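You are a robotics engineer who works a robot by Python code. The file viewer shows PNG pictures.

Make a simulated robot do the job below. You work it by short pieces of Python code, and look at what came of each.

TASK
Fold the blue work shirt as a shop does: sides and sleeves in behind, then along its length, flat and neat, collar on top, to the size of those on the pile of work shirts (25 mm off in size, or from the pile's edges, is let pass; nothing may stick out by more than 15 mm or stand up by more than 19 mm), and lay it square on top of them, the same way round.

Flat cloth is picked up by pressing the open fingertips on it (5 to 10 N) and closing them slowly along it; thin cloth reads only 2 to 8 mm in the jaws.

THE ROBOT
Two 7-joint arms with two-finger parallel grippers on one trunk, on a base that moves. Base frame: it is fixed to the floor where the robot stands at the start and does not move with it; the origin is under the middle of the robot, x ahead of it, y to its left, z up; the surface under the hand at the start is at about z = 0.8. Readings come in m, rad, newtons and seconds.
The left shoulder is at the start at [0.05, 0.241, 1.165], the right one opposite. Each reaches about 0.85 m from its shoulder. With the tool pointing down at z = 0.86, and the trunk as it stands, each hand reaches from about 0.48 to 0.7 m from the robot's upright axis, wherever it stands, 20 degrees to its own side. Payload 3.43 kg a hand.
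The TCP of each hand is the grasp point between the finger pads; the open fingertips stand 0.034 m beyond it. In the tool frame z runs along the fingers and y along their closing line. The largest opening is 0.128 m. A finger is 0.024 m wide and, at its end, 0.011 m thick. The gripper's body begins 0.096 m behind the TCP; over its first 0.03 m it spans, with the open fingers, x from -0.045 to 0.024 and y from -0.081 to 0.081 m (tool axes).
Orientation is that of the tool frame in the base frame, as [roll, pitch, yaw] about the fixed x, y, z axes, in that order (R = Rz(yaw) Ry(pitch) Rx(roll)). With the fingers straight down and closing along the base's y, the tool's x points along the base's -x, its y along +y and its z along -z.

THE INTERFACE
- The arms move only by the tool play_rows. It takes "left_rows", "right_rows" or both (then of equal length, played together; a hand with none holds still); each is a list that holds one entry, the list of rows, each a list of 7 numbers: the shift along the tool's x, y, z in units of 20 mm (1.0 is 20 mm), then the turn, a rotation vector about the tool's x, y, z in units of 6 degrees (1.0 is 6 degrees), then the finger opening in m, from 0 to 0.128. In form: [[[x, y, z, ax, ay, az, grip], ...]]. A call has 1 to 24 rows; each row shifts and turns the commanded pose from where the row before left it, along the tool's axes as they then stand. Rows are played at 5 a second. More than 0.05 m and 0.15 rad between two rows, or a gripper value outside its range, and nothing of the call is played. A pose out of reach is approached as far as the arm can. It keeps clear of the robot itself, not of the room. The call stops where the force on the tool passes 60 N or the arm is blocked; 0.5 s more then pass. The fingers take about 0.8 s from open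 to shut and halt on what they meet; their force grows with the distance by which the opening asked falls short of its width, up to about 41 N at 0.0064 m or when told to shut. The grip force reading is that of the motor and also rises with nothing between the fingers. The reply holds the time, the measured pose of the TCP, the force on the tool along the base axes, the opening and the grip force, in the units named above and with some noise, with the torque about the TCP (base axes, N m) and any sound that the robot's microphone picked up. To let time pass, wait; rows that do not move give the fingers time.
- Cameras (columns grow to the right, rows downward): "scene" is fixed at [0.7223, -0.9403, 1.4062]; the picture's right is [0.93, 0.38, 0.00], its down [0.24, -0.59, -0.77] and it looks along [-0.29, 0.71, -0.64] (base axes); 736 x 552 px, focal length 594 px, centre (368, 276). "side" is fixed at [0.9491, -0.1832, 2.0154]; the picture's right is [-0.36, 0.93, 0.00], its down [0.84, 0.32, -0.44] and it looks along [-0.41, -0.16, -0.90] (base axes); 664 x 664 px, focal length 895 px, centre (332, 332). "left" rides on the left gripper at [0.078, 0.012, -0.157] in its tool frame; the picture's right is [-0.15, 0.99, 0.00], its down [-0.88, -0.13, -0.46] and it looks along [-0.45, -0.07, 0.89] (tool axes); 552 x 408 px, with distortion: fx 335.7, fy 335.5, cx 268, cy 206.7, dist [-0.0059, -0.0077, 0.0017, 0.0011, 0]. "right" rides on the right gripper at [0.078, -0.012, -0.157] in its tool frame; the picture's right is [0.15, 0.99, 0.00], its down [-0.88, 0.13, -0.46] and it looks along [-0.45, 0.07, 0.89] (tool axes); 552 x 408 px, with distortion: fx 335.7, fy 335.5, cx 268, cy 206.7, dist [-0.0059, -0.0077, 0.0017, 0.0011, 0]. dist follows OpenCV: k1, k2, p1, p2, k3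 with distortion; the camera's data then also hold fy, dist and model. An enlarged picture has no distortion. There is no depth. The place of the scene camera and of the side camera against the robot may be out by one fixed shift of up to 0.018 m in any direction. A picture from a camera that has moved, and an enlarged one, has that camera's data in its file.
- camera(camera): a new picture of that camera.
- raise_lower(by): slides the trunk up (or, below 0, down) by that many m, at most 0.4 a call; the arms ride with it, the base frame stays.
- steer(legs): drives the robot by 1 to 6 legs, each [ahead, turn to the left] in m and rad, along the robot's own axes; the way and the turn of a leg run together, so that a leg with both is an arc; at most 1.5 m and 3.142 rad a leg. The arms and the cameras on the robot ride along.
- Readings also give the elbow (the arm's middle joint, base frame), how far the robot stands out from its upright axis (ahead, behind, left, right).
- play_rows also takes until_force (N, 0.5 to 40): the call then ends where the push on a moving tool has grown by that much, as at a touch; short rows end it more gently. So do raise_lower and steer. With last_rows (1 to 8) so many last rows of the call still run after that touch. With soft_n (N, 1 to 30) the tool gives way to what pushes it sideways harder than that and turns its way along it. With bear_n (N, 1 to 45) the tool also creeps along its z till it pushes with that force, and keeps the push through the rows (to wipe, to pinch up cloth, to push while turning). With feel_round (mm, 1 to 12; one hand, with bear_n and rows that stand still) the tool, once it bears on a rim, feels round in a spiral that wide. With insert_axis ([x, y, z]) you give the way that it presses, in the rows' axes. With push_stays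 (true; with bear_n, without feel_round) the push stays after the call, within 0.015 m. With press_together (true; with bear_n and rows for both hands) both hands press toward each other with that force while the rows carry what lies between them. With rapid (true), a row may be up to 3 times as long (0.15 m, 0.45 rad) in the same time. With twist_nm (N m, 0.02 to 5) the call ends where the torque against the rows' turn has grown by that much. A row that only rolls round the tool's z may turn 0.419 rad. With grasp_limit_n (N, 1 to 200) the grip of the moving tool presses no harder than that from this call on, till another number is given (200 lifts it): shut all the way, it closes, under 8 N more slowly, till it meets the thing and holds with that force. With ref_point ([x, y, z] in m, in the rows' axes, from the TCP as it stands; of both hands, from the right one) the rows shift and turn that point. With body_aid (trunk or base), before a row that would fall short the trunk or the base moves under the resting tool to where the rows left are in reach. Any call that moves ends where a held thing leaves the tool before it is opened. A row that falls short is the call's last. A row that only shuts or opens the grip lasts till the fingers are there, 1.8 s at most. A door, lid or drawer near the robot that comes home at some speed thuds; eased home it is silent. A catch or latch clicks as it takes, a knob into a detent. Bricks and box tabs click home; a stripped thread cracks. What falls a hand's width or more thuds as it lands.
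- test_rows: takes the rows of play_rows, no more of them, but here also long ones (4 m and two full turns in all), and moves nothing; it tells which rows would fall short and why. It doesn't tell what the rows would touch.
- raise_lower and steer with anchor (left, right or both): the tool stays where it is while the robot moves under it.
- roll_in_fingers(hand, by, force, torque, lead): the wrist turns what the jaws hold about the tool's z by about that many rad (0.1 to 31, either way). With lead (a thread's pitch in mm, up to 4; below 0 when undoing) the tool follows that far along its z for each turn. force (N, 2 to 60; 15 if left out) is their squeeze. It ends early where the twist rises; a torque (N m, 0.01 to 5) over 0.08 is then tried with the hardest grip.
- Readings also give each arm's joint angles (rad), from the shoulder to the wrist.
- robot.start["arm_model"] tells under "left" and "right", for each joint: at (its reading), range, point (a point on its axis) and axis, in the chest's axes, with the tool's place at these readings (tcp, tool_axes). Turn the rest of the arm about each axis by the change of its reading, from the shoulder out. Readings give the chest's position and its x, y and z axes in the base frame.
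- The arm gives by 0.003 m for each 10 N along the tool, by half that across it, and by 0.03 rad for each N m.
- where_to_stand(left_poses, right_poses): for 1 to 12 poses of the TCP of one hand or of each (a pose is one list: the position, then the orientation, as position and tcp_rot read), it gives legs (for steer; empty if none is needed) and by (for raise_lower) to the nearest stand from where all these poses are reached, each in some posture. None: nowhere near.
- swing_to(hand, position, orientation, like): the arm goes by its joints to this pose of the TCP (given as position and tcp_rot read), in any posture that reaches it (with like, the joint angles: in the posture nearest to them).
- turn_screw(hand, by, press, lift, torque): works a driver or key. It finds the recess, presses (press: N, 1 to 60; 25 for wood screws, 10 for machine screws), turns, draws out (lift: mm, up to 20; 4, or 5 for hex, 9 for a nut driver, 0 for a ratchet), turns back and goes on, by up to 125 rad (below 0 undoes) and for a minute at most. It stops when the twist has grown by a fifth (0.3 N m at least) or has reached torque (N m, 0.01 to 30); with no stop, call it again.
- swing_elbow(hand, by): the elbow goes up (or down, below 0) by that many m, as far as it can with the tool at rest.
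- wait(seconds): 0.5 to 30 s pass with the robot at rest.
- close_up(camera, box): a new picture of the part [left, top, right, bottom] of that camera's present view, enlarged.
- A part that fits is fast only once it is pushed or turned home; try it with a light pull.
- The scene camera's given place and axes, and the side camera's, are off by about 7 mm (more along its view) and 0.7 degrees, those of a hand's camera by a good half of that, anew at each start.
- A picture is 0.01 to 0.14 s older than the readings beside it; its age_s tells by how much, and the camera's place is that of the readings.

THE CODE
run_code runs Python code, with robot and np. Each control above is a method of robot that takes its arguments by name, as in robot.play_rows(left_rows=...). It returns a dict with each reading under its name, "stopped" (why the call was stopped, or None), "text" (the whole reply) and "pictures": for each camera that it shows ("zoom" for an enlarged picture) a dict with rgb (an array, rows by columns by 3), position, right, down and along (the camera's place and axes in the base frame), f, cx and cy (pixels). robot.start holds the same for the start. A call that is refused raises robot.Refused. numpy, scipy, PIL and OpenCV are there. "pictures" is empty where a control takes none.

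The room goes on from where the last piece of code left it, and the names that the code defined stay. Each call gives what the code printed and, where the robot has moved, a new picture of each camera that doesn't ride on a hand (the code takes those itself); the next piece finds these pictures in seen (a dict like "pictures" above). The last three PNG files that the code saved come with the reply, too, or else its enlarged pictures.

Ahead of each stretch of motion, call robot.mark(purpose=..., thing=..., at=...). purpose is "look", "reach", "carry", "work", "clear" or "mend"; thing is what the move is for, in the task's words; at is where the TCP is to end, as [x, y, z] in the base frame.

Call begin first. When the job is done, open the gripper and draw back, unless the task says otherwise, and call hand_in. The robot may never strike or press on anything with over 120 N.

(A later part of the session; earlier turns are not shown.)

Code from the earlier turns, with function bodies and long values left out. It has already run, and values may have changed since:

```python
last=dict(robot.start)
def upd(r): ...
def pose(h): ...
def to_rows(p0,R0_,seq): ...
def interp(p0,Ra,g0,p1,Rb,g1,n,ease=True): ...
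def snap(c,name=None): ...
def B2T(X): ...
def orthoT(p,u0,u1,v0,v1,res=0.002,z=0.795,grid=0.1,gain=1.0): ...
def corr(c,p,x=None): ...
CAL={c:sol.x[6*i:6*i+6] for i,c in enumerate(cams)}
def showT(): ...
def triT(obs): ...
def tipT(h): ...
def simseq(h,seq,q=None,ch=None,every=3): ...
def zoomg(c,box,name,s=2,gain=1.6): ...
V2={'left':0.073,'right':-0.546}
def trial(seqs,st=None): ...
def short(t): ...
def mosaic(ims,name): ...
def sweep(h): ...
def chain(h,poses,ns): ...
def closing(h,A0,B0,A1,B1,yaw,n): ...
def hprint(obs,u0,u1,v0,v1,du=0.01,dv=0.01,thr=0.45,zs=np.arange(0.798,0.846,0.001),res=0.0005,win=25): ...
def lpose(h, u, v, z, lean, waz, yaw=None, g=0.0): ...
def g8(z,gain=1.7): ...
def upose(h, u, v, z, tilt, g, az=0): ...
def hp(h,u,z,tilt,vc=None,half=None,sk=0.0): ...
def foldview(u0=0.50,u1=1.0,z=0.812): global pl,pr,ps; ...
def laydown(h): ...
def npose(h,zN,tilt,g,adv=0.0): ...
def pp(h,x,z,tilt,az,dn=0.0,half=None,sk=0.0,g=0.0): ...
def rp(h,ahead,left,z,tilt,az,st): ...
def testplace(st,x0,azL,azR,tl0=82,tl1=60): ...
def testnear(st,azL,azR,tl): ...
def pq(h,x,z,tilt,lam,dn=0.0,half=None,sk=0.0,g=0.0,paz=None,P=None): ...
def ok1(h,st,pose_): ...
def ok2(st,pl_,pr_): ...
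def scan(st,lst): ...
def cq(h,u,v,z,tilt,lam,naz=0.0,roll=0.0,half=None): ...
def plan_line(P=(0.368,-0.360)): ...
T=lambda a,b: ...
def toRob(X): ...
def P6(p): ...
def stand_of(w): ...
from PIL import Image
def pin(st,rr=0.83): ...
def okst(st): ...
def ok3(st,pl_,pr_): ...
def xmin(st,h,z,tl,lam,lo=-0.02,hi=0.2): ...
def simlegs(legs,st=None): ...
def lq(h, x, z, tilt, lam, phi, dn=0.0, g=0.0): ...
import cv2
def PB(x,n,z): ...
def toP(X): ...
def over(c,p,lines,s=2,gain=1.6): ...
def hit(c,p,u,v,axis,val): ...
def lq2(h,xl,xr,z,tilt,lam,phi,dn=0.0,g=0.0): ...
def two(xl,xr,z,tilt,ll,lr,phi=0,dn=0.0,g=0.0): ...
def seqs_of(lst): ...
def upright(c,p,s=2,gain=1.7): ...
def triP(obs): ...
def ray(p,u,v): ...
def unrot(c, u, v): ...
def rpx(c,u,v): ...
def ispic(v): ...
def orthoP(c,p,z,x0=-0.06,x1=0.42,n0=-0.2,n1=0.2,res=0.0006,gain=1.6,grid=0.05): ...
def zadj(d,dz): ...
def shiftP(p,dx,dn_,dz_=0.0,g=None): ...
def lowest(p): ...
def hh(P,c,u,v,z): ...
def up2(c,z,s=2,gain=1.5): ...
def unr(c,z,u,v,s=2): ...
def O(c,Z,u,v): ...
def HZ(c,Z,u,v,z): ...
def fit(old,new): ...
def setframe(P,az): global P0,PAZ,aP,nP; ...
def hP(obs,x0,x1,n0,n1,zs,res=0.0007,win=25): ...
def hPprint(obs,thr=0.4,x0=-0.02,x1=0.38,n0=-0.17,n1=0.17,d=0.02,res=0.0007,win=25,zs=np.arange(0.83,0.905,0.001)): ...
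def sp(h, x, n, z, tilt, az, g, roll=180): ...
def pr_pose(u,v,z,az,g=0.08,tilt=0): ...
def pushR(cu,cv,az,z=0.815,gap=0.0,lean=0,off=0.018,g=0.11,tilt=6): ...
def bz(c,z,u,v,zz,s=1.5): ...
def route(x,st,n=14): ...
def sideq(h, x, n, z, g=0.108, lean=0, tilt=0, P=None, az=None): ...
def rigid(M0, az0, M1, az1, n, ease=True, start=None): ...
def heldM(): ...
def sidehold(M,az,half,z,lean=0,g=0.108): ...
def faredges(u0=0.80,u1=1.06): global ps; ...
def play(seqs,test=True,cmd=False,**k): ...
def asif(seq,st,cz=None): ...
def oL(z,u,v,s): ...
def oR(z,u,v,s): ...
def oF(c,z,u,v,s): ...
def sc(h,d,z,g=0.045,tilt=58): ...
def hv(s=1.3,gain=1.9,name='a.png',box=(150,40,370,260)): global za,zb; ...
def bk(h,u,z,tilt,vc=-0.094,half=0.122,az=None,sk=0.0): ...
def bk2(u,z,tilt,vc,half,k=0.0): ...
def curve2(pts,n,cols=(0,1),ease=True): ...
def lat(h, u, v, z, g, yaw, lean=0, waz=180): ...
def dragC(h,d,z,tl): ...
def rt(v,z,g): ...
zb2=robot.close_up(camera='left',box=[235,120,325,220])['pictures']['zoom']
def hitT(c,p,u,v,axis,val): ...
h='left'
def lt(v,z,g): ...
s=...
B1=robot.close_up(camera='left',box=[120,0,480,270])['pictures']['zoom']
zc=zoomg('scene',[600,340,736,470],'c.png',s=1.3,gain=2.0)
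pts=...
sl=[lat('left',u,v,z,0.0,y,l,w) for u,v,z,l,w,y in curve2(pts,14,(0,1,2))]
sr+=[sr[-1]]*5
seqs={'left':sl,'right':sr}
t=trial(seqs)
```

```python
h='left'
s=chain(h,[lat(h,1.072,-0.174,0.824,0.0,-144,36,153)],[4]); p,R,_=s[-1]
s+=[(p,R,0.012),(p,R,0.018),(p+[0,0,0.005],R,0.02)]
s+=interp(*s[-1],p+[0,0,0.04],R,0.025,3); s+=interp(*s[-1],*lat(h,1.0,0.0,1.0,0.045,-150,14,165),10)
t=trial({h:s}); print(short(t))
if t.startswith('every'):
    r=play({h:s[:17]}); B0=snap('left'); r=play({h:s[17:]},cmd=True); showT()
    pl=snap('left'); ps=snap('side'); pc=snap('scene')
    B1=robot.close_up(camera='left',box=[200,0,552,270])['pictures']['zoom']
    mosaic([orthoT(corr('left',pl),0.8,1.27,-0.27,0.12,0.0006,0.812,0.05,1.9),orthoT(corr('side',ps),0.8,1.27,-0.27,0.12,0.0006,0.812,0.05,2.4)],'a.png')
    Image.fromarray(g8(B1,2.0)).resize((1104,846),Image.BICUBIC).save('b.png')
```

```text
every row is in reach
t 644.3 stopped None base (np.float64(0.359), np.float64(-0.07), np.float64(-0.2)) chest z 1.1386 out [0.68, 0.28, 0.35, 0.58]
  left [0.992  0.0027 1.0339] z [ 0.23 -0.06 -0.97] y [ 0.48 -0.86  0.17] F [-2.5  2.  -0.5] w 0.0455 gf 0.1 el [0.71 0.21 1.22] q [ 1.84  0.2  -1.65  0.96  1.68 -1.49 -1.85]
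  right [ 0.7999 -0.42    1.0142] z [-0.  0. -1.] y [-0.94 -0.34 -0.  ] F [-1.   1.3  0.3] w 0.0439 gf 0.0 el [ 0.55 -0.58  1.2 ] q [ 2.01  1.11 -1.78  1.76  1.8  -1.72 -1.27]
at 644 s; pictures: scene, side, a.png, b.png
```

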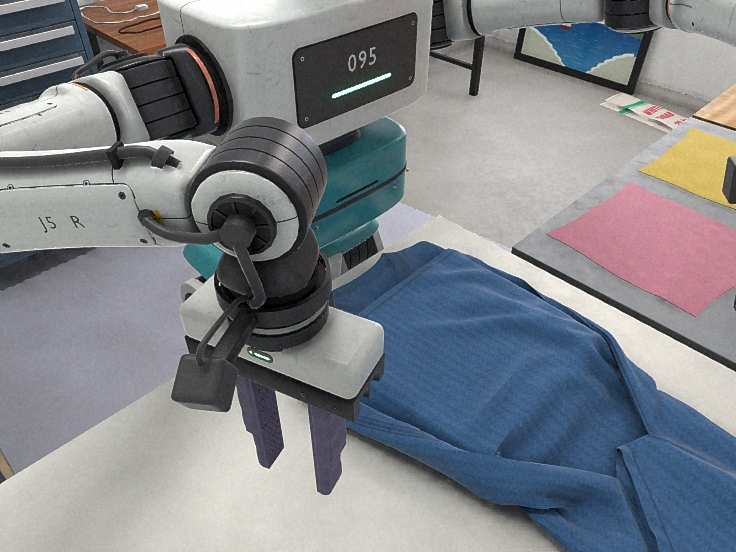

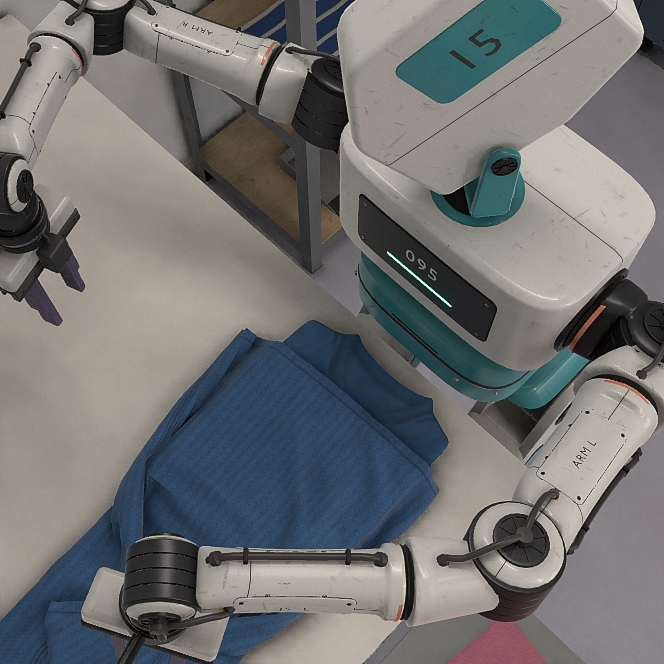

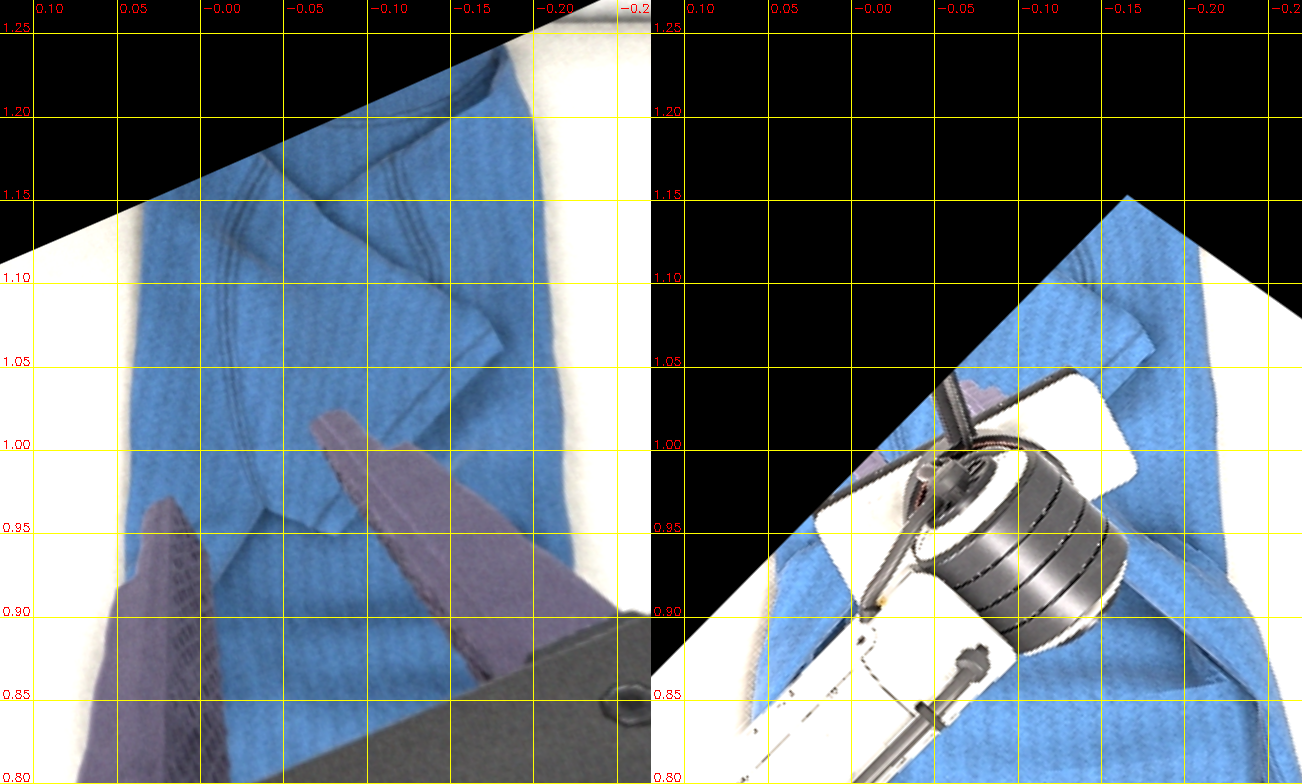

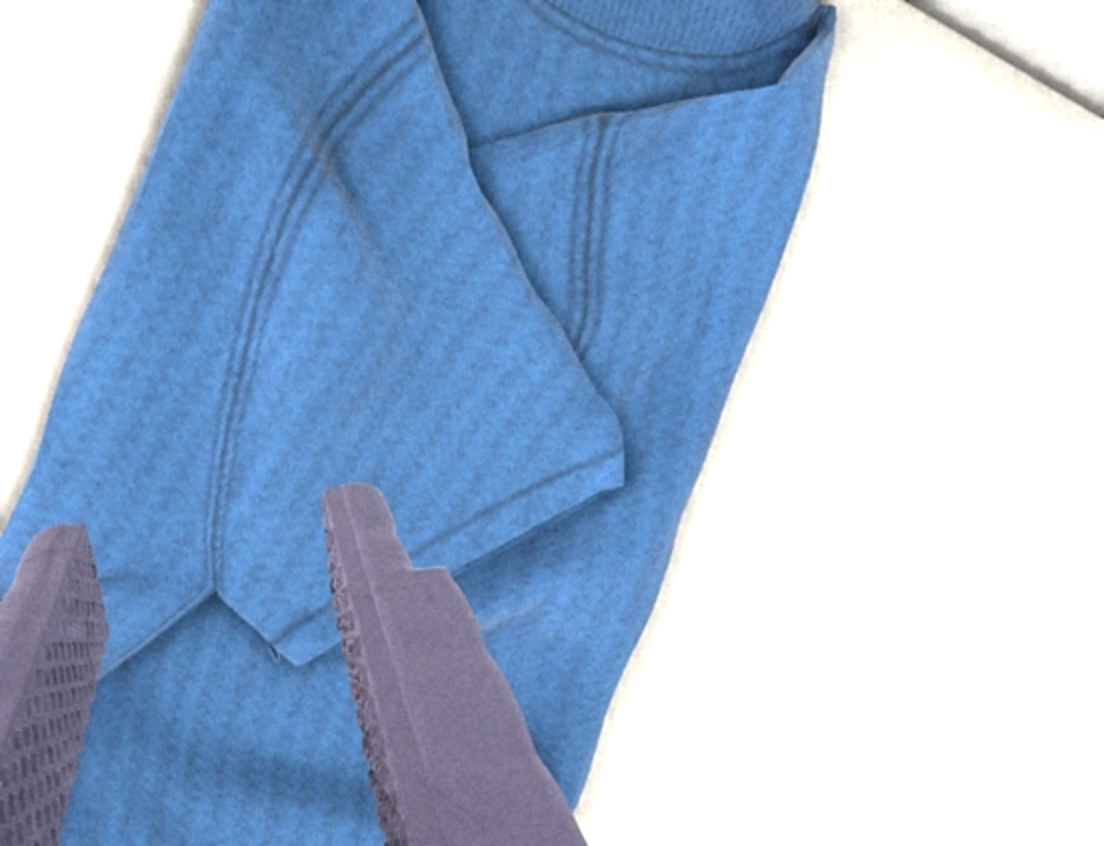

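```python
legs=[[-0.17,0]]; st=simlegs(legs)
hovH={'left':lat('left',0.625,0.065,0.89,0.06,0,14),'right':lat('right',0.645,-0.275,0.89,0.06,0,14)}
seqs={}
for h in V2:
    e=hovH[h]; e=(e[0]+[0,0,0.04],e[1],e[2])
    seqs[h]=chain(h,[asif([e],st)[0]],[24])
t=trial(seqs); print(short(t))
for h in V2: 
    print(max(np.linalg.norm(to_rows(*pose(h),seqs[h])[i][3:6]) for i in range(24))*6)
    simseq(h,seqs[h],every=8)
```

```text
[ 0.189 -0.069 -0.2  ] table 0.014 post 0.569 shoulder 0.335
every row is in reach
7.7794049746207286
left 0 [0.987 0.004 1.032] [ 1.84  0.22 -1.65  1.    1.68 -1.48 -1.77] 0.0002 el [0.71 0.22 1.22]
left 8 [0.921 0.024 1.009] [ 1.88  0.44 -1.7   1.48  1.64 -1.43 -0.67] 0.0 el [0.69 0.28 1.22]
left 16 [0.838 0.049 0.981] [ 1.91  0.61 -1.75  1.89  1.6  -1.41  0.63] 0.0002 el [0.66 0.33 1.22]
left 23 [0.787 0.064 0.963] [ 1.92  0.69 -1.78  2.1   1.57 -1.41  1.4 ] 0.0001 el [0.65 0.35 1.22]
5.747507902946388
right 0 [ 0.8   -0.417  1.013] [ 2.01  1.11 -1.78  1.77  1.8  -1.71 -1.22] 0.0001 el [ 0.55 -0.58  1.2 ]
right 8 [ 0.802 -0.37   0.996] [ 2.    1.09 -1.8   1.89  1.79 -1.56 -0.48] 0.0 el [ 0.56 -0.58  1.2 ]
right 16 [ 0.805 -0.311  0.976] [ 1.99  1.   -1.84  2.03  1.67 -1.41  0.53] 0.0 el [ 0.58 -0.56  1.21]
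right 23 [ 0.807 -0.276  0.963] [ 1.98  0.88 -1.87  2.07  1.58 -1.37  1.18] 0.0001 el [ 0.61 -0.54  1.22]
at 644 s; pictures: scene, side
```

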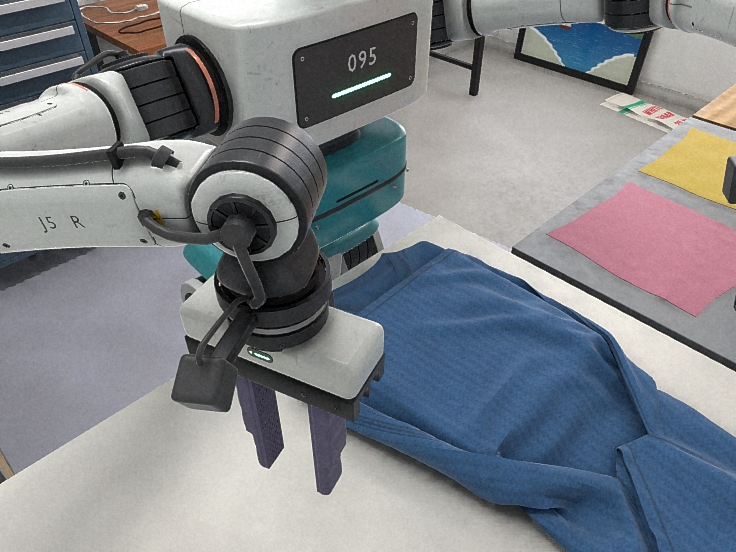

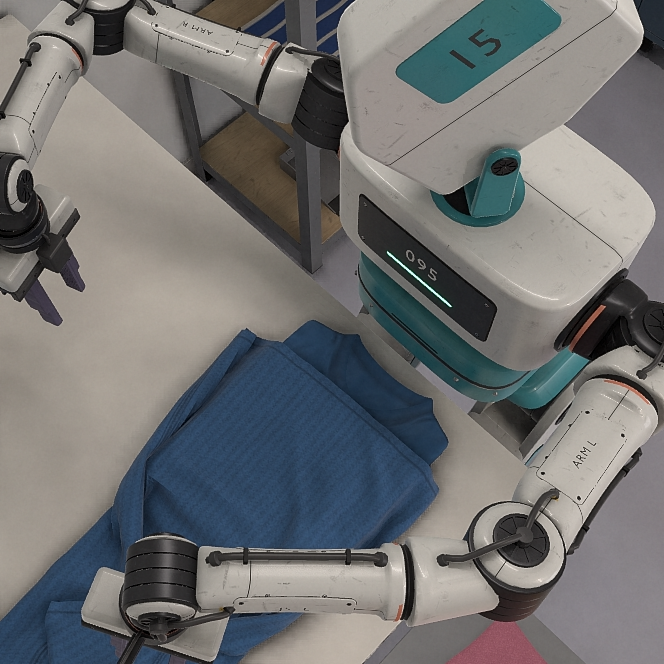

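```python
robot.mark(purpose='reach',thing='hem corners of the blue work shirt',at=hovH['left'][0].tolist())
r=play(seqs); r=upd(robot.steer(legs=legs)); showT()
A0={c:robot.close_up(camera=c,box=[90,20,450,290])['pictures']['zoom'] for c in V2}
mosaic([cv2.resize(np.rot90(g8(A0[c],2.1),2),None,fx=1.4,fy=1.4,interpolation=cv2.INTER_CUBIC) for c in V2],'b.png')
ps=snap('side'); Image.fromarray(orthoT(corr('side',ps),0.48,1.15,-0.36,0.16,0.0007,0.82,0.05,2.4)).save('a.png')
```

```text
t 651.4 stopped None base (np.float64(0.188), np.float64(-0.068), np.float64(0.2)) chest z 1.1394 out [0.47, 0.28, 0.49, 0.53]
  left [0.6158 0.0659 0.9635] z [ 0.24  0.   -0.97] y [-0.  1.  0.] F [-3.2  2.7 -2. ] w 0.0585 gf 0.0 el [0.48 0.35 1.23] q [ 1.94  0.69 -1.8   2.1   1.58 -1.39  1.4 ]
  right [ 0.6371 -0.2733  0.9631] z [ 0.24 -0.   -0.97] y [-0.01  1.   -0.01] F [-0.8 -0.1  0. ] w 0.0599 gf 0.0 el [ 0.44 -0.54  1.22] q [ 1.99  0.87 -1.88  2.07  1.58 -1.36  1.18]
at 651 s; pictures: scene, side, b.png, a.png
```

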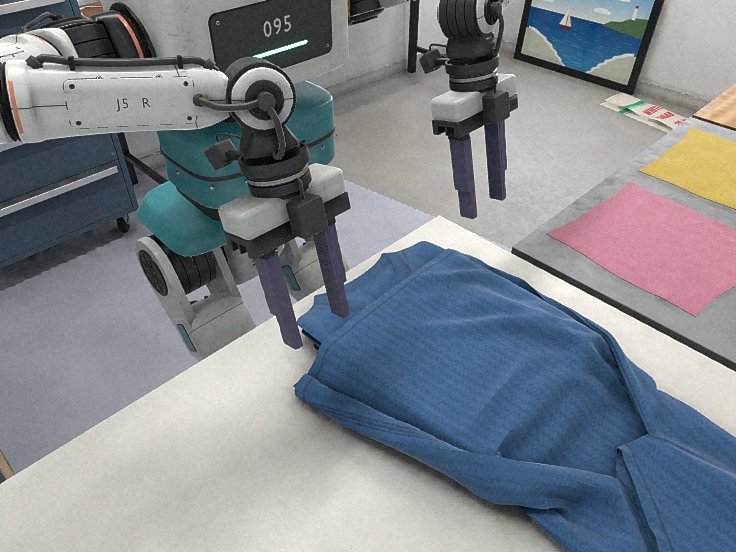

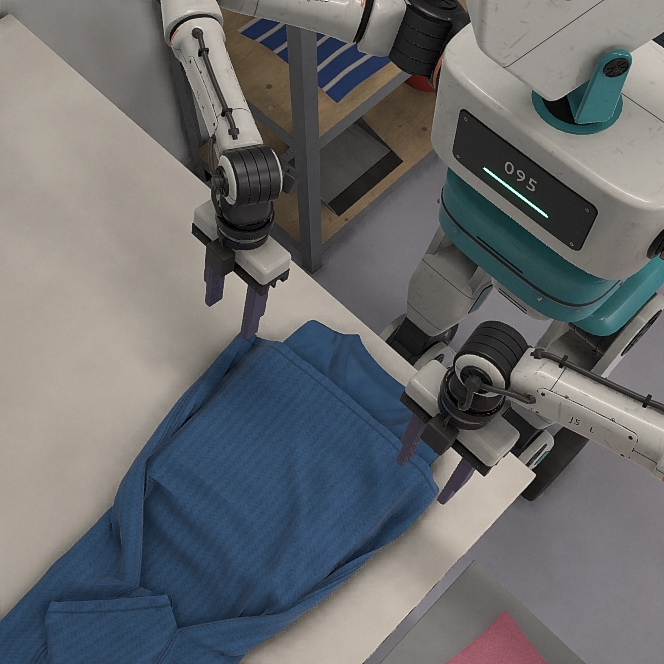

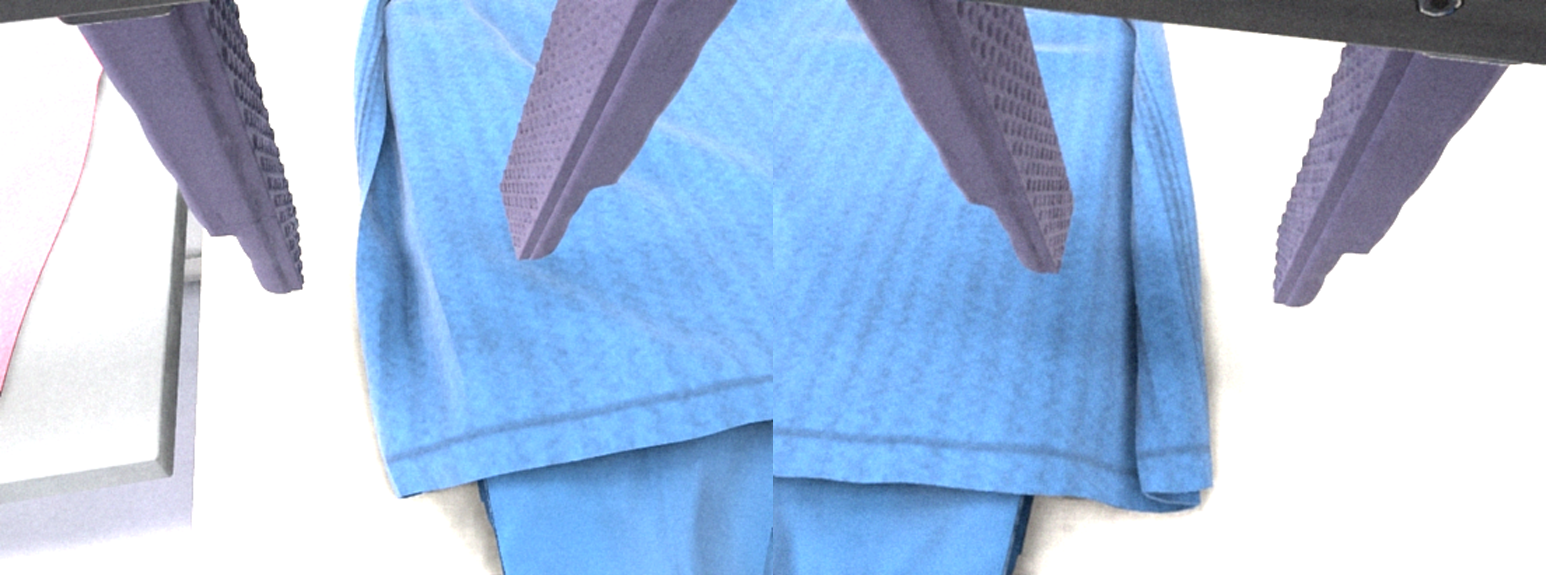

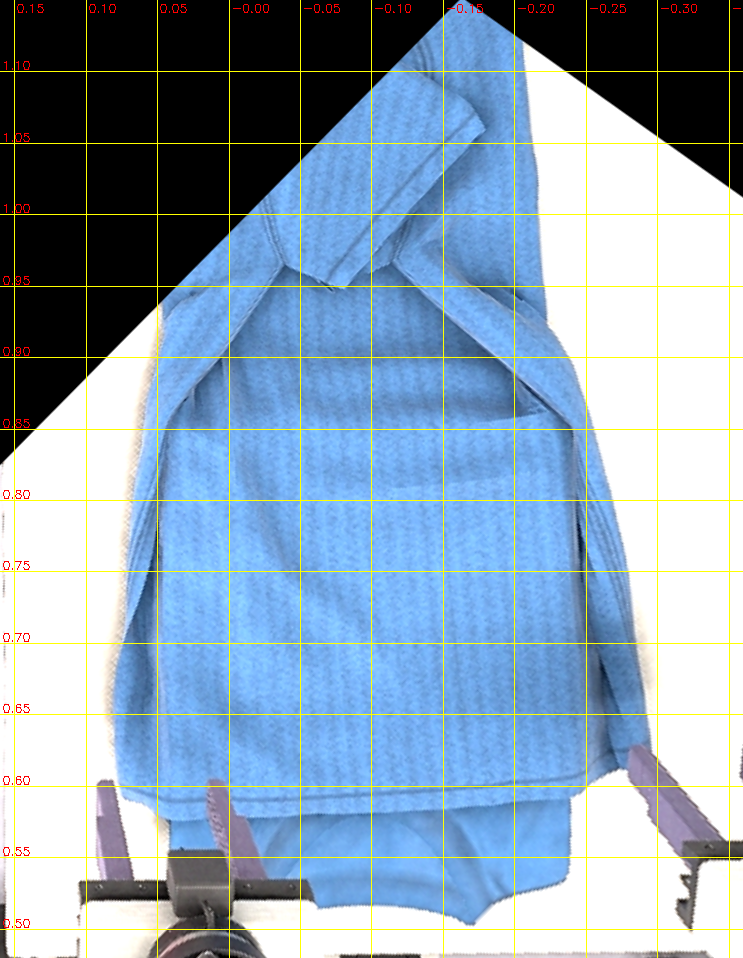

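```python
hov1={'left':lat('left',0.755,0.065,0.885,0.055,0,6),'right':lat('right',0.745,-0.268,0.885,0.055,0,6)}
seqs={h:chain(h,[hov1[h]],[7]) for h in V2}
robot.mark(purpose='reach',thing='sides of the blue work shirt',at=hov1['left'][0].tolist())
r=play({h:seqs[h][:4] for h in V2}); A0={c:robot.close_up(camera=c,box=[90,20,450,290])['pictures']['zoom'] for c in V2}
r=play({h:seqs[h][4:] for h in V2},cmd=True); A1={c:robot.close_up(camera=c,box=[90,20,450,290])['pictures']['zoom'] for c in V2}
showT()
mosaic([cv2.resize(np.rot90(g8(A1[c],2.1),2),None,fx=1.4,fy=1.4,interpolation=cv2.INTER_CUBIC) for c in V2],'b.png')
mosaic([orthoT(corr('left',A1['left']),0.62,0.86,0.0,0.12,0.0003,0.825,0.02,2.1),orthoT(corr('right',A1['right']),0.62,0.86,-0.32,-0.20,0.0003,0.825,0.02,2.1)],'a.png')
print('left'); _=hprint([('left',A0['left']),('left',A1['left'])],0.68,0.84,0.02,0.095,du=0.015,dv=0.004,zs=np.arange(0.796,0.855,0.001),thr=0.4,win=17)
print('right'); _=hprint([('right',A0['right']),('right',A1['right'])],0.68,0.84,-0.30,-0.225,du=0.015,dv=0.004,zs=np.arange(0.796,0.855,0.001),thr=0.4,win=17)
```

```text
t 654.0 stopped None base (np.float64(0.188), np.float64(-0.068), np.float64(0.2)) chest z 1.1391 out [0.59, 0.28, 0.43, 0.47]
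  left [0.7501 0.0649 0.9183] z [ 0.1  -0.   -0.99] y [-0.  1. -0.] F [-3.5  2.7 -0.8] w 0.0554 gf 0.1 el [0.52 0.29 1.19] q [ 1.75  0.44 -1.82  1.37  1.69 -1.38  0.91]
  right [ 0.741  -0.2682  0.9184] z [ 0.1   0.   -0.99] y [-0.  1.  0.] F [ 0.4 -0.5  1.4] w 0.0571 gf 0.1 el [ 0.5  -0.47  1.2 ] q [ 1.81  0.61 -1.89  1.48  1.71 -1.34  0.84]
left
        91   87   83   79   75   71   67   63   59   55   51   47   43   39   35   31   27   23
0.825    5    1   50    .   11   24   39   40   38   40   43   43   41    7   50   50   50   51
0.810   20    9    .    .   -1   34   34   38   40   41   39   34   39   -1   44   50   51   54
0.795   34   45    9    .   27   31   36   37   37   37   34   32   44   44   45   46   18   16
0.780   11   54   29   39   40   36   35   36   34   34   34   20    8   45   46   45   47   31
0.765    1    3   54   -4   23   31   31   33   32   33   36   42   10   45   45   45    6    6
0.750   29   29   -4   -4    5   28   32   33   33   36   41   40   42   42   43   43   43   46
0.735   49   54   28   20   31   31   33   34   38   49   46   37   43   43   43   43   43   41
0.720   12   14   50   50   33   33   32   19   23   49   39   40   42   43   44   46   44   43
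0.705   42   36   31   38   36   31   41   21   21   22   38   12   43   43   45   44   44   43
0.690   30   54   40   29   28   28   25   45   21   21   39   42   43   44   44   43   43   43
right
      -229 -233 -237 -241 -245 -249 -253 -257 -261 -265 -269 -273 -277 -281 -285 -289 -293 -297
0.825   46   48   49   52   44   49   54    .   46   53   54   17    .   24   41    .    .    0
0.810   20   52   52   53   49   50   40    .    .    .    .   20   20    .    .    .    0    2
0.795   30   35   44   46   47   49   50   40    .    .   41   27   28    .    .    .    .   10
0.780    5   33   48   51   53   43   44   44   35   35   21   28   -4    6   -3   21   20   30
0.765   14   34   35   41   41   40   40   41   40   36   31   21   43   -4   -4   -4    .   42
0.750   -3   -4   32   32   38   38   34   37   37   36   35   34   26   24   38    2   -4   25
0.735   14   36   34   28   33   34   35   35   35   35   35   35   32   25   25   -4   -4   -4
0.720   -1   40   39   35   25   27   29   32   32   33   33   29   26   26   54   28   28    2
0.705   43   42   37   35   31   26   26   29   31   29   30   28   26   25   53   35   35   -4
0.690   44   42   39   39   54   29   25   28   28   28   28   26   25   24   22   54   42   16
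at 654 s; pictures: scene, side, b.png, a.png
```

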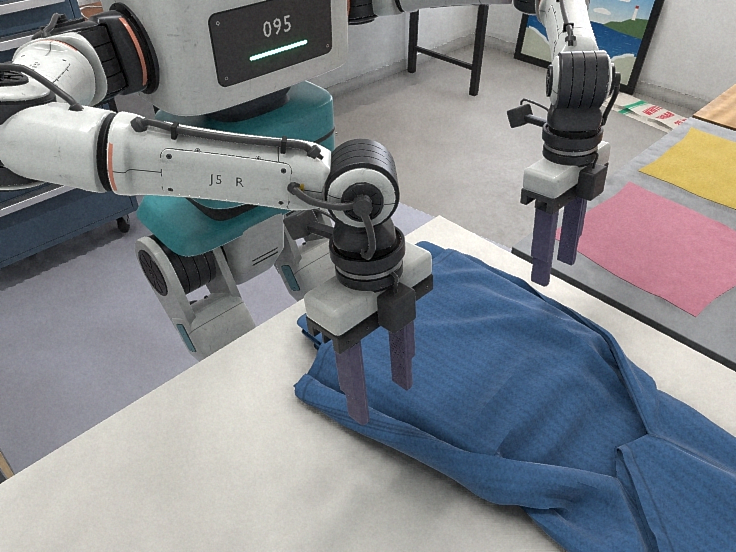

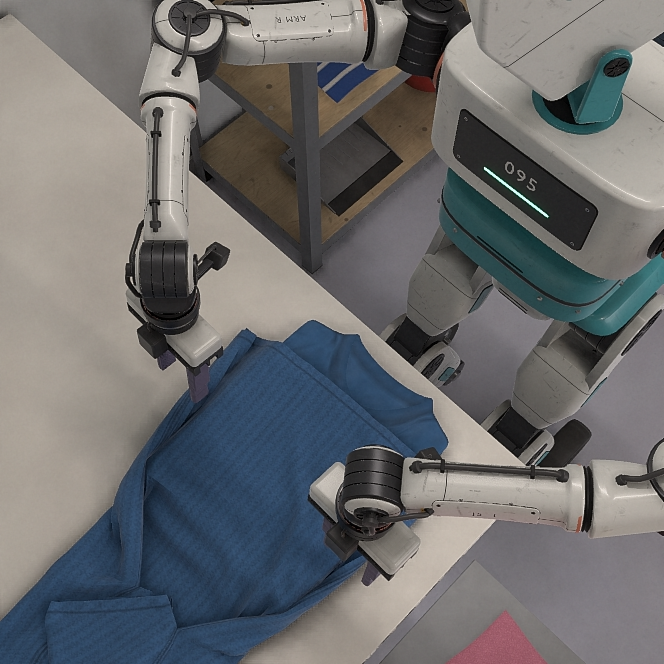

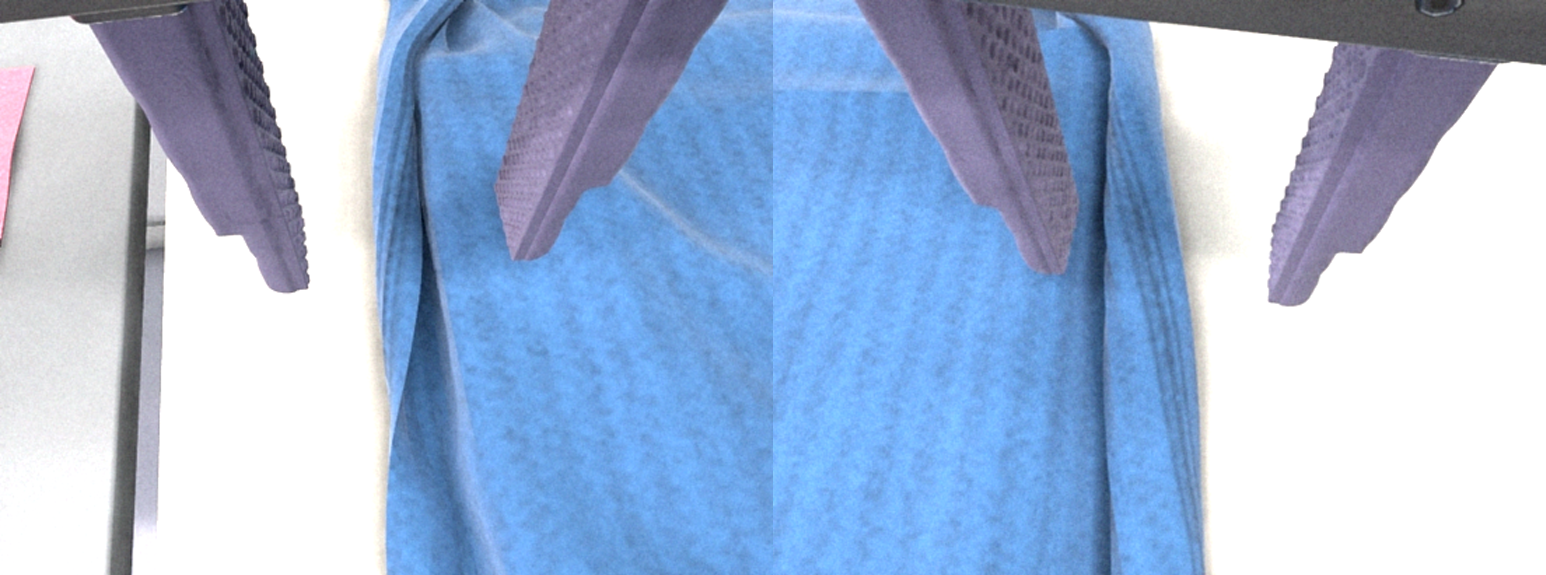

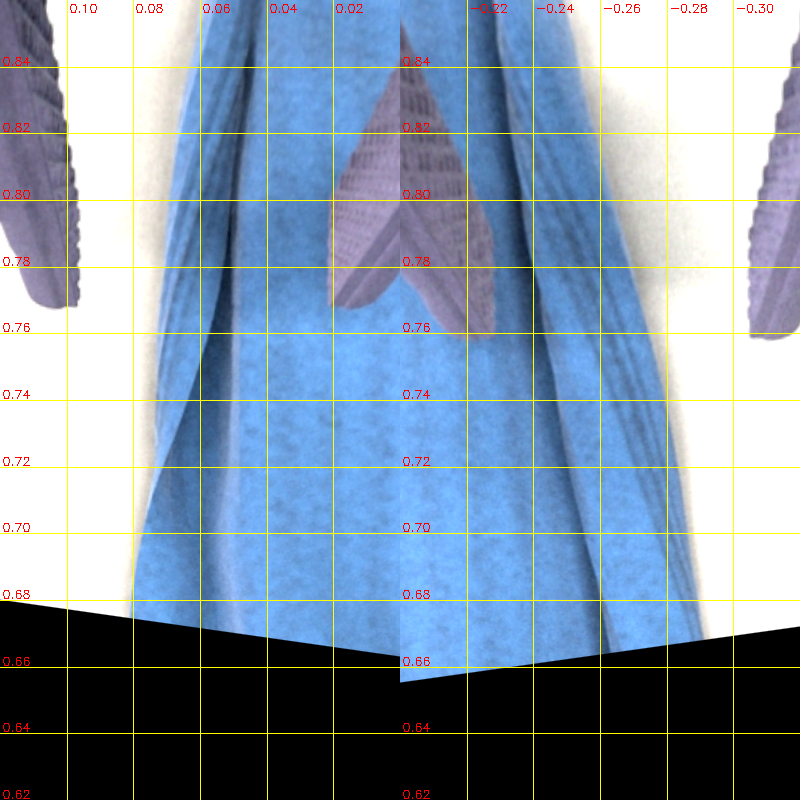

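```python
import inspect, linecache
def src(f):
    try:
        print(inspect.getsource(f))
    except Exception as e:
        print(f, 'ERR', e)
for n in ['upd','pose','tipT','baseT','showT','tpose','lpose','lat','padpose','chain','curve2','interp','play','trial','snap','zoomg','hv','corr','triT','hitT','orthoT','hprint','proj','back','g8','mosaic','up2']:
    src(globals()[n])
showT()
```

```text
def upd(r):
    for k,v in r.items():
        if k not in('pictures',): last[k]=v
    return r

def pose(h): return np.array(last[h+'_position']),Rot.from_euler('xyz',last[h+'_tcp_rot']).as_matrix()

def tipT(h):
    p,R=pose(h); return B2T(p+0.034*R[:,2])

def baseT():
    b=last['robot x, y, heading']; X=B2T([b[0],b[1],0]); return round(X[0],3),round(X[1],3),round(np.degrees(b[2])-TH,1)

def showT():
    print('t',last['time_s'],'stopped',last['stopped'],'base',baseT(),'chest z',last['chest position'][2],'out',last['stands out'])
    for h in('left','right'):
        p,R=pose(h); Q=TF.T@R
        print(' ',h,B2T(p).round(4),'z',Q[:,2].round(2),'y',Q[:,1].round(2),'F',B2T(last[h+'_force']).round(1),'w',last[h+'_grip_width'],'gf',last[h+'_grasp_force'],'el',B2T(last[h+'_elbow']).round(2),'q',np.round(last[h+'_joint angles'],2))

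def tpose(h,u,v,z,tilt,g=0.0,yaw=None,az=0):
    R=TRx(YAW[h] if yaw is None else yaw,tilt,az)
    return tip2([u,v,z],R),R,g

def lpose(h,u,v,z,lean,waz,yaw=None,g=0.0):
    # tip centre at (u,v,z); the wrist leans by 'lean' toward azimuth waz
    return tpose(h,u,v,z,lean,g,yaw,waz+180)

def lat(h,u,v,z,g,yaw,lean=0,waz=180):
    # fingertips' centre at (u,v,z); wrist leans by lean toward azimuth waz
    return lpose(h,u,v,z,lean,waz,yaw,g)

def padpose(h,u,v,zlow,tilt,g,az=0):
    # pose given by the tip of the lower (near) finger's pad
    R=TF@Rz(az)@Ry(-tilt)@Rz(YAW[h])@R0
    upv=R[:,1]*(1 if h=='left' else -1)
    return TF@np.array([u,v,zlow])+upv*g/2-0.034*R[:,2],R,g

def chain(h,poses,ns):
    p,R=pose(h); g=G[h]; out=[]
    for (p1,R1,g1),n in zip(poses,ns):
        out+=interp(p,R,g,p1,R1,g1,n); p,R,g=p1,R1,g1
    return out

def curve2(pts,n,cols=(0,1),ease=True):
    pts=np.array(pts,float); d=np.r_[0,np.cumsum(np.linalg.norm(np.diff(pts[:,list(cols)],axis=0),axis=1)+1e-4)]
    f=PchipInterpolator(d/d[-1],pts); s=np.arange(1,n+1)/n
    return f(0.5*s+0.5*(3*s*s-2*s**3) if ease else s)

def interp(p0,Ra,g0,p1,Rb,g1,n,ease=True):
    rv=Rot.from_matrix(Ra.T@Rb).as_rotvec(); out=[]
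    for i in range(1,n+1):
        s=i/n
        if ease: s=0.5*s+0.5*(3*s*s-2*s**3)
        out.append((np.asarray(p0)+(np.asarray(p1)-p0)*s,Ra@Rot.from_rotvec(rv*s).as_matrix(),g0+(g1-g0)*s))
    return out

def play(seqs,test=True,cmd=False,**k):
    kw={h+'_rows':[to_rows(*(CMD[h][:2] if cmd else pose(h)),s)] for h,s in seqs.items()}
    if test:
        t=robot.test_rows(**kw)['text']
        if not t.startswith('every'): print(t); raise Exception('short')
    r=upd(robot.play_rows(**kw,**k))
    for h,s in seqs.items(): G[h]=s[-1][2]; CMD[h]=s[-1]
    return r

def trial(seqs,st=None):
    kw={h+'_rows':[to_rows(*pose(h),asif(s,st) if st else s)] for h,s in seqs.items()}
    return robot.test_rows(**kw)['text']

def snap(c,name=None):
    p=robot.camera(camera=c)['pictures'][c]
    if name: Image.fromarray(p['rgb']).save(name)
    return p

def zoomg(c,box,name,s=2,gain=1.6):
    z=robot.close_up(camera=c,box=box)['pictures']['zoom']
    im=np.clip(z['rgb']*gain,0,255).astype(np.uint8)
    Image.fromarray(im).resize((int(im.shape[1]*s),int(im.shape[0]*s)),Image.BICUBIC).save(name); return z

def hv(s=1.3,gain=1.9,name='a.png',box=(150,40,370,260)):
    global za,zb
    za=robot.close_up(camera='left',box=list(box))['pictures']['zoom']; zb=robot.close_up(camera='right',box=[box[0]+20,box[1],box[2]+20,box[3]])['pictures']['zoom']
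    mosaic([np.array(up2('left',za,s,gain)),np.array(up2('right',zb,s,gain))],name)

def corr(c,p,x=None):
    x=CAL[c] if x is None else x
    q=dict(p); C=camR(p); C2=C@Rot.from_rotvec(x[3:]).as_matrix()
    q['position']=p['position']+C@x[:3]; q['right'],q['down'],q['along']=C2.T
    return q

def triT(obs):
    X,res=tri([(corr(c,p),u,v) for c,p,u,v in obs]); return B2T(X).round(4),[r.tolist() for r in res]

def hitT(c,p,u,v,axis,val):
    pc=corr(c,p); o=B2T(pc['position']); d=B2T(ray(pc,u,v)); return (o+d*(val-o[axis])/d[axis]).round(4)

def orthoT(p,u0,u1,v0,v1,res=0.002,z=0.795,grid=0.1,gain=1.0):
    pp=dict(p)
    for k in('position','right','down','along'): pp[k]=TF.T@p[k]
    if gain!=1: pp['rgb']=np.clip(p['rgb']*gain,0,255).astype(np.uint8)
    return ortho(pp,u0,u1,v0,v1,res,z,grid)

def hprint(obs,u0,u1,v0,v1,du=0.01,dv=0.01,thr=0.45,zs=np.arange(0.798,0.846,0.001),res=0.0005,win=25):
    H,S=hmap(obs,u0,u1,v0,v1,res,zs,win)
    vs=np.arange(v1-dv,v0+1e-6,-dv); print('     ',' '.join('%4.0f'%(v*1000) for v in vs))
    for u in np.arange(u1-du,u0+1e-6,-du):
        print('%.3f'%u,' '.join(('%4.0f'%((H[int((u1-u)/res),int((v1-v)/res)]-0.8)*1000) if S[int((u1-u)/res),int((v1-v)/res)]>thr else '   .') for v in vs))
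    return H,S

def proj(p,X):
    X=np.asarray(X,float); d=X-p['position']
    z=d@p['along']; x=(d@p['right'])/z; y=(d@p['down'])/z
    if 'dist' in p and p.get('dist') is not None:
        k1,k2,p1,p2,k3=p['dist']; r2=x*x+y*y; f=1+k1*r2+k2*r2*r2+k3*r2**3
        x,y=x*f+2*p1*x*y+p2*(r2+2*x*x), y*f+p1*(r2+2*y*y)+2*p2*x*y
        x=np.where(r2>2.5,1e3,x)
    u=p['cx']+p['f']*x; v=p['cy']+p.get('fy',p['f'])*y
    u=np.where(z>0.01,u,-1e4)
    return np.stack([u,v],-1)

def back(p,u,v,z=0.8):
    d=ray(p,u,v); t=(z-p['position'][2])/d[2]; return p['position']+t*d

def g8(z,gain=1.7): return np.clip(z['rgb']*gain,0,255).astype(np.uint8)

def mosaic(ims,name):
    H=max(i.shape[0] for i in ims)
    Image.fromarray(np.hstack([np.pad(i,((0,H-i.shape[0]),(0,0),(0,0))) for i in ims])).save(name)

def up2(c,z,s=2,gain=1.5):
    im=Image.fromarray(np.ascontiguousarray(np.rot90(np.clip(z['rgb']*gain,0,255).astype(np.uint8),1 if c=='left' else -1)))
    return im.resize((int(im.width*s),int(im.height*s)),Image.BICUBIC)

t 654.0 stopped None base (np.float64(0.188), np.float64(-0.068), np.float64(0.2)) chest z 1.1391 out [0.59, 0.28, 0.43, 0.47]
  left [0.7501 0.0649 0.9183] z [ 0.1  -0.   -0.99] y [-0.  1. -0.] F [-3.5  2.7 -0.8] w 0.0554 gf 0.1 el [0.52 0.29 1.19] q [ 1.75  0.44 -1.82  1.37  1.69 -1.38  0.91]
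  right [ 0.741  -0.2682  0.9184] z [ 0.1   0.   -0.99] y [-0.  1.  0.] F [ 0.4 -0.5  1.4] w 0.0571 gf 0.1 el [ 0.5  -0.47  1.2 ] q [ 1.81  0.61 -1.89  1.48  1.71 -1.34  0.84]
at 654 s; pictures: none, as the robot has not moved
```

```python
ps=snap('side'); pc=snap('scene','c.png')
z=robot.close_up(camera='side',box=[150,150,560,560])['pictures']['zoom']
Image.fromarray(ps['rgb']).save('s.png')
pl=snap('left'); pr=snap('right')
mosaic([g8(pl),g8(pr)],'h.png')
print(CAL)
```

```text
{'side': array([-0.00094035, -0.00520343,  0.00018757,  0.00285908, -0.00221827,
       -0.00818876]), 'scene': array([-0.00415983, -0.00487895, -0.00071044, -0.00220339, -0.00380783,
        0.00552814]), 'left': array([ 0.00363745,  0.00100542,  0.00555707,  0.0063402 ,  0.00262759,
       -0.00335517]), 'right': array([ 0.00388343,  0.00639347,  0.00014762,  0.00314143, -0.00489809,
        0.00575421])}
at 654 s; pictures: c.png, s.png, h.png
```

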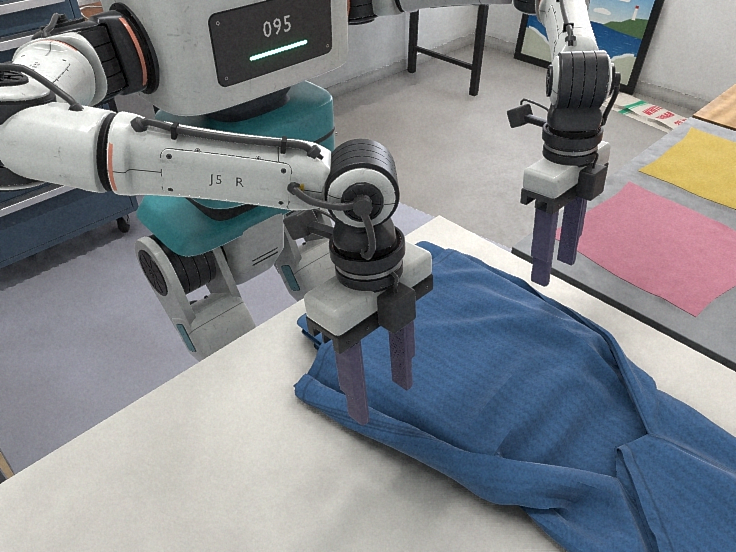

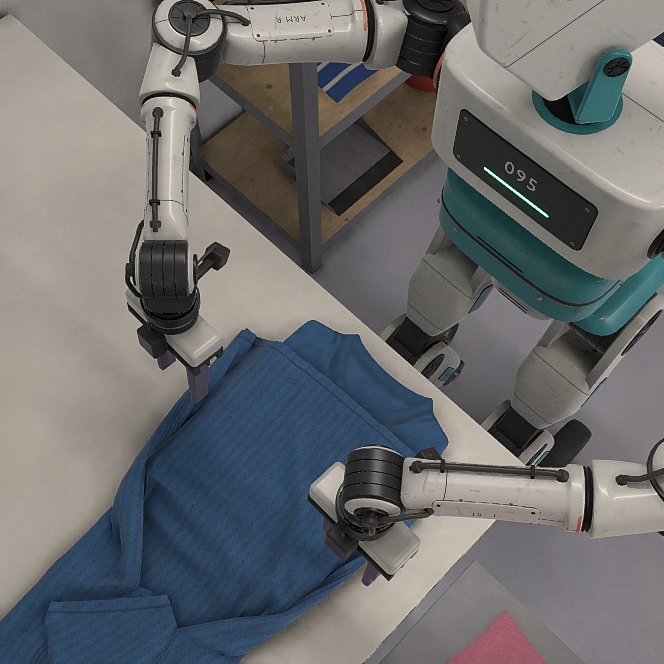

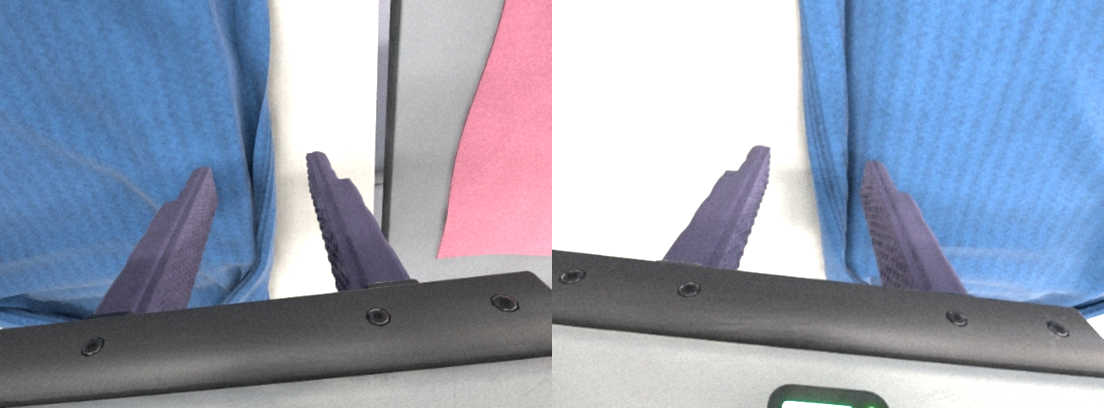

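```python
zl=robot.close_up(camera='left',box=[170,0,390,300])['pictures']['zoom']
zr=robot.close_up(camera='right',box=[170,0,390,300])['pictures']['zoom']
mosaic([np.array(up2('left',zl,1.2,1.5)),np.array(up2('right',zr,1.2,1.5))],'a.png')
zs=robot.close_up(camera='side',box=[20,300,460,664])['pictures']['zoom']
im=orthoT(corr('side',zs),0.45,1.1,-0.36,0.16,0.0007,0.836,0.05,1.7); 
(im if isinstance(im,Image.Image) else Image.fromarray(im)).save('b.png')
zc=zoomg('scene',[270,220,700,552],'c.png',1.5,1.5)
```

```text
at 654 s; pictures: a.png, b.png, c.png
```

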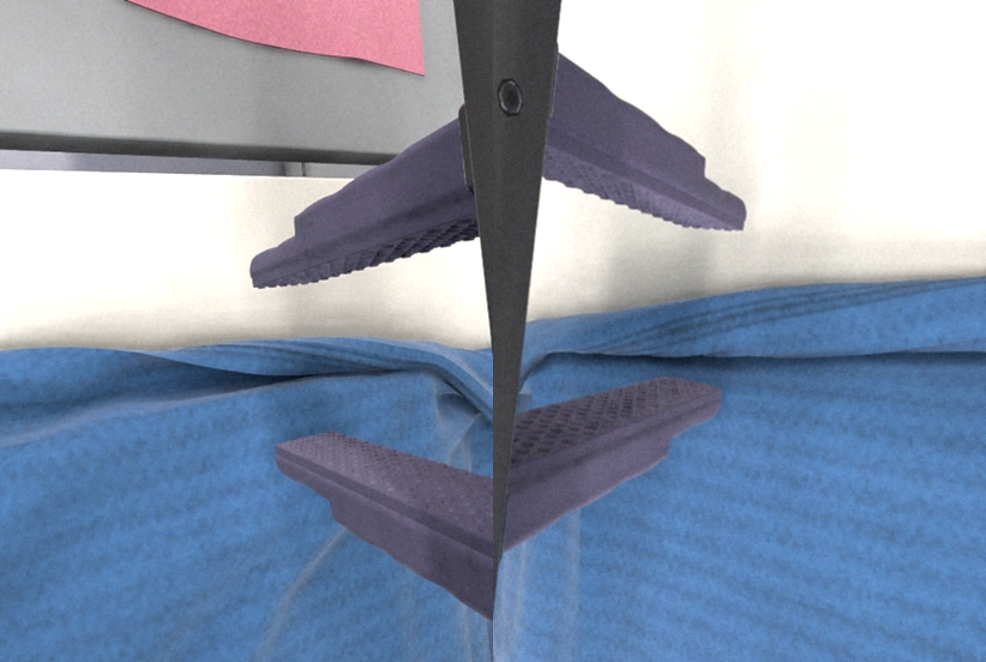

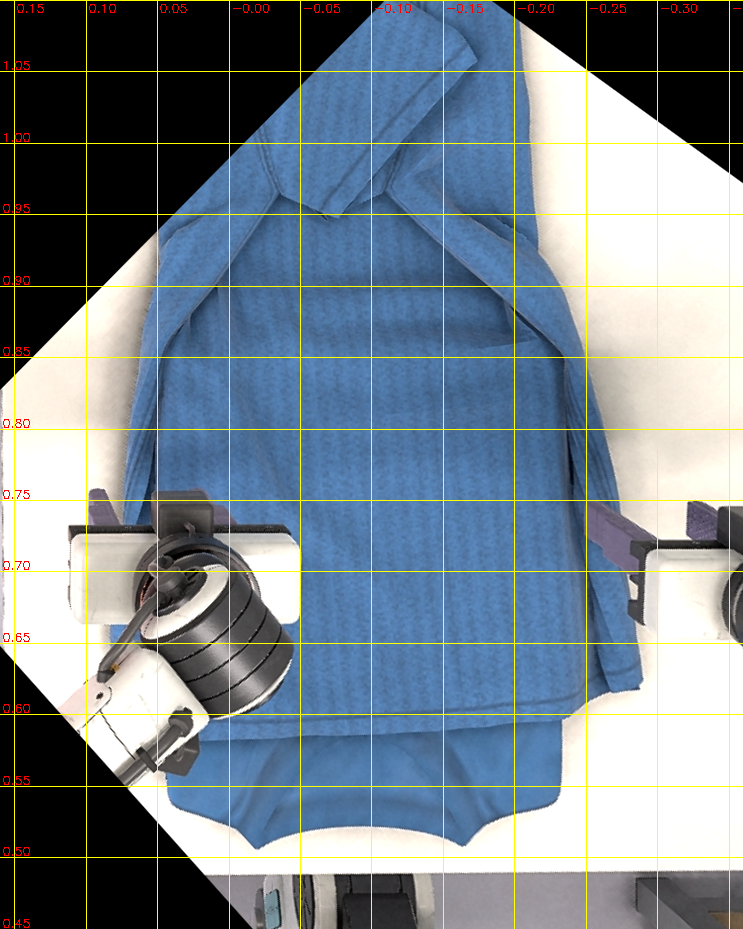

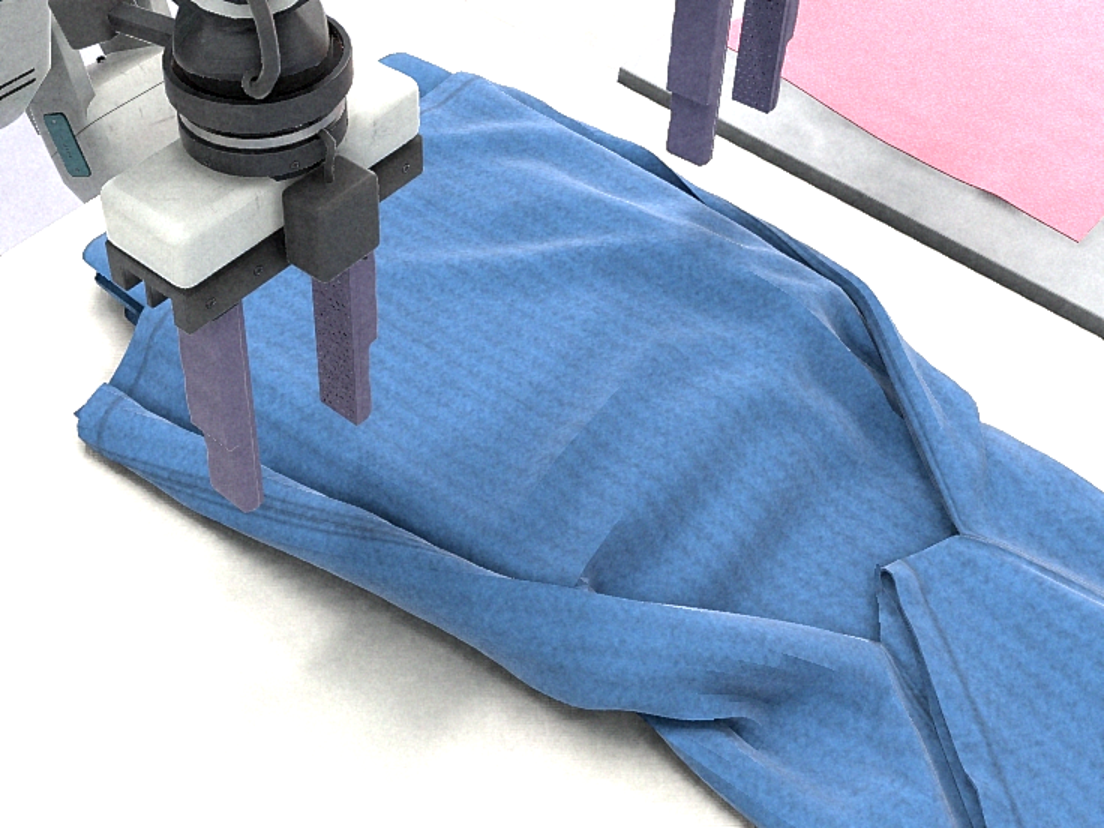

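```python
def toim(im): return np.array(im)
a=toim(orthoT(corr('left',zl),0.64,0.92,0.0,0.11,0.0003,0.834,0.02,1.4))
b=toim(orthoT(corr('right',zr),0.64,0.92,-0.31,-0.20,0.0003,0.834,0.02,1.4))
mosaic([a,b],'a.png')
```

```text
at 654 s; pictures: a.png
```

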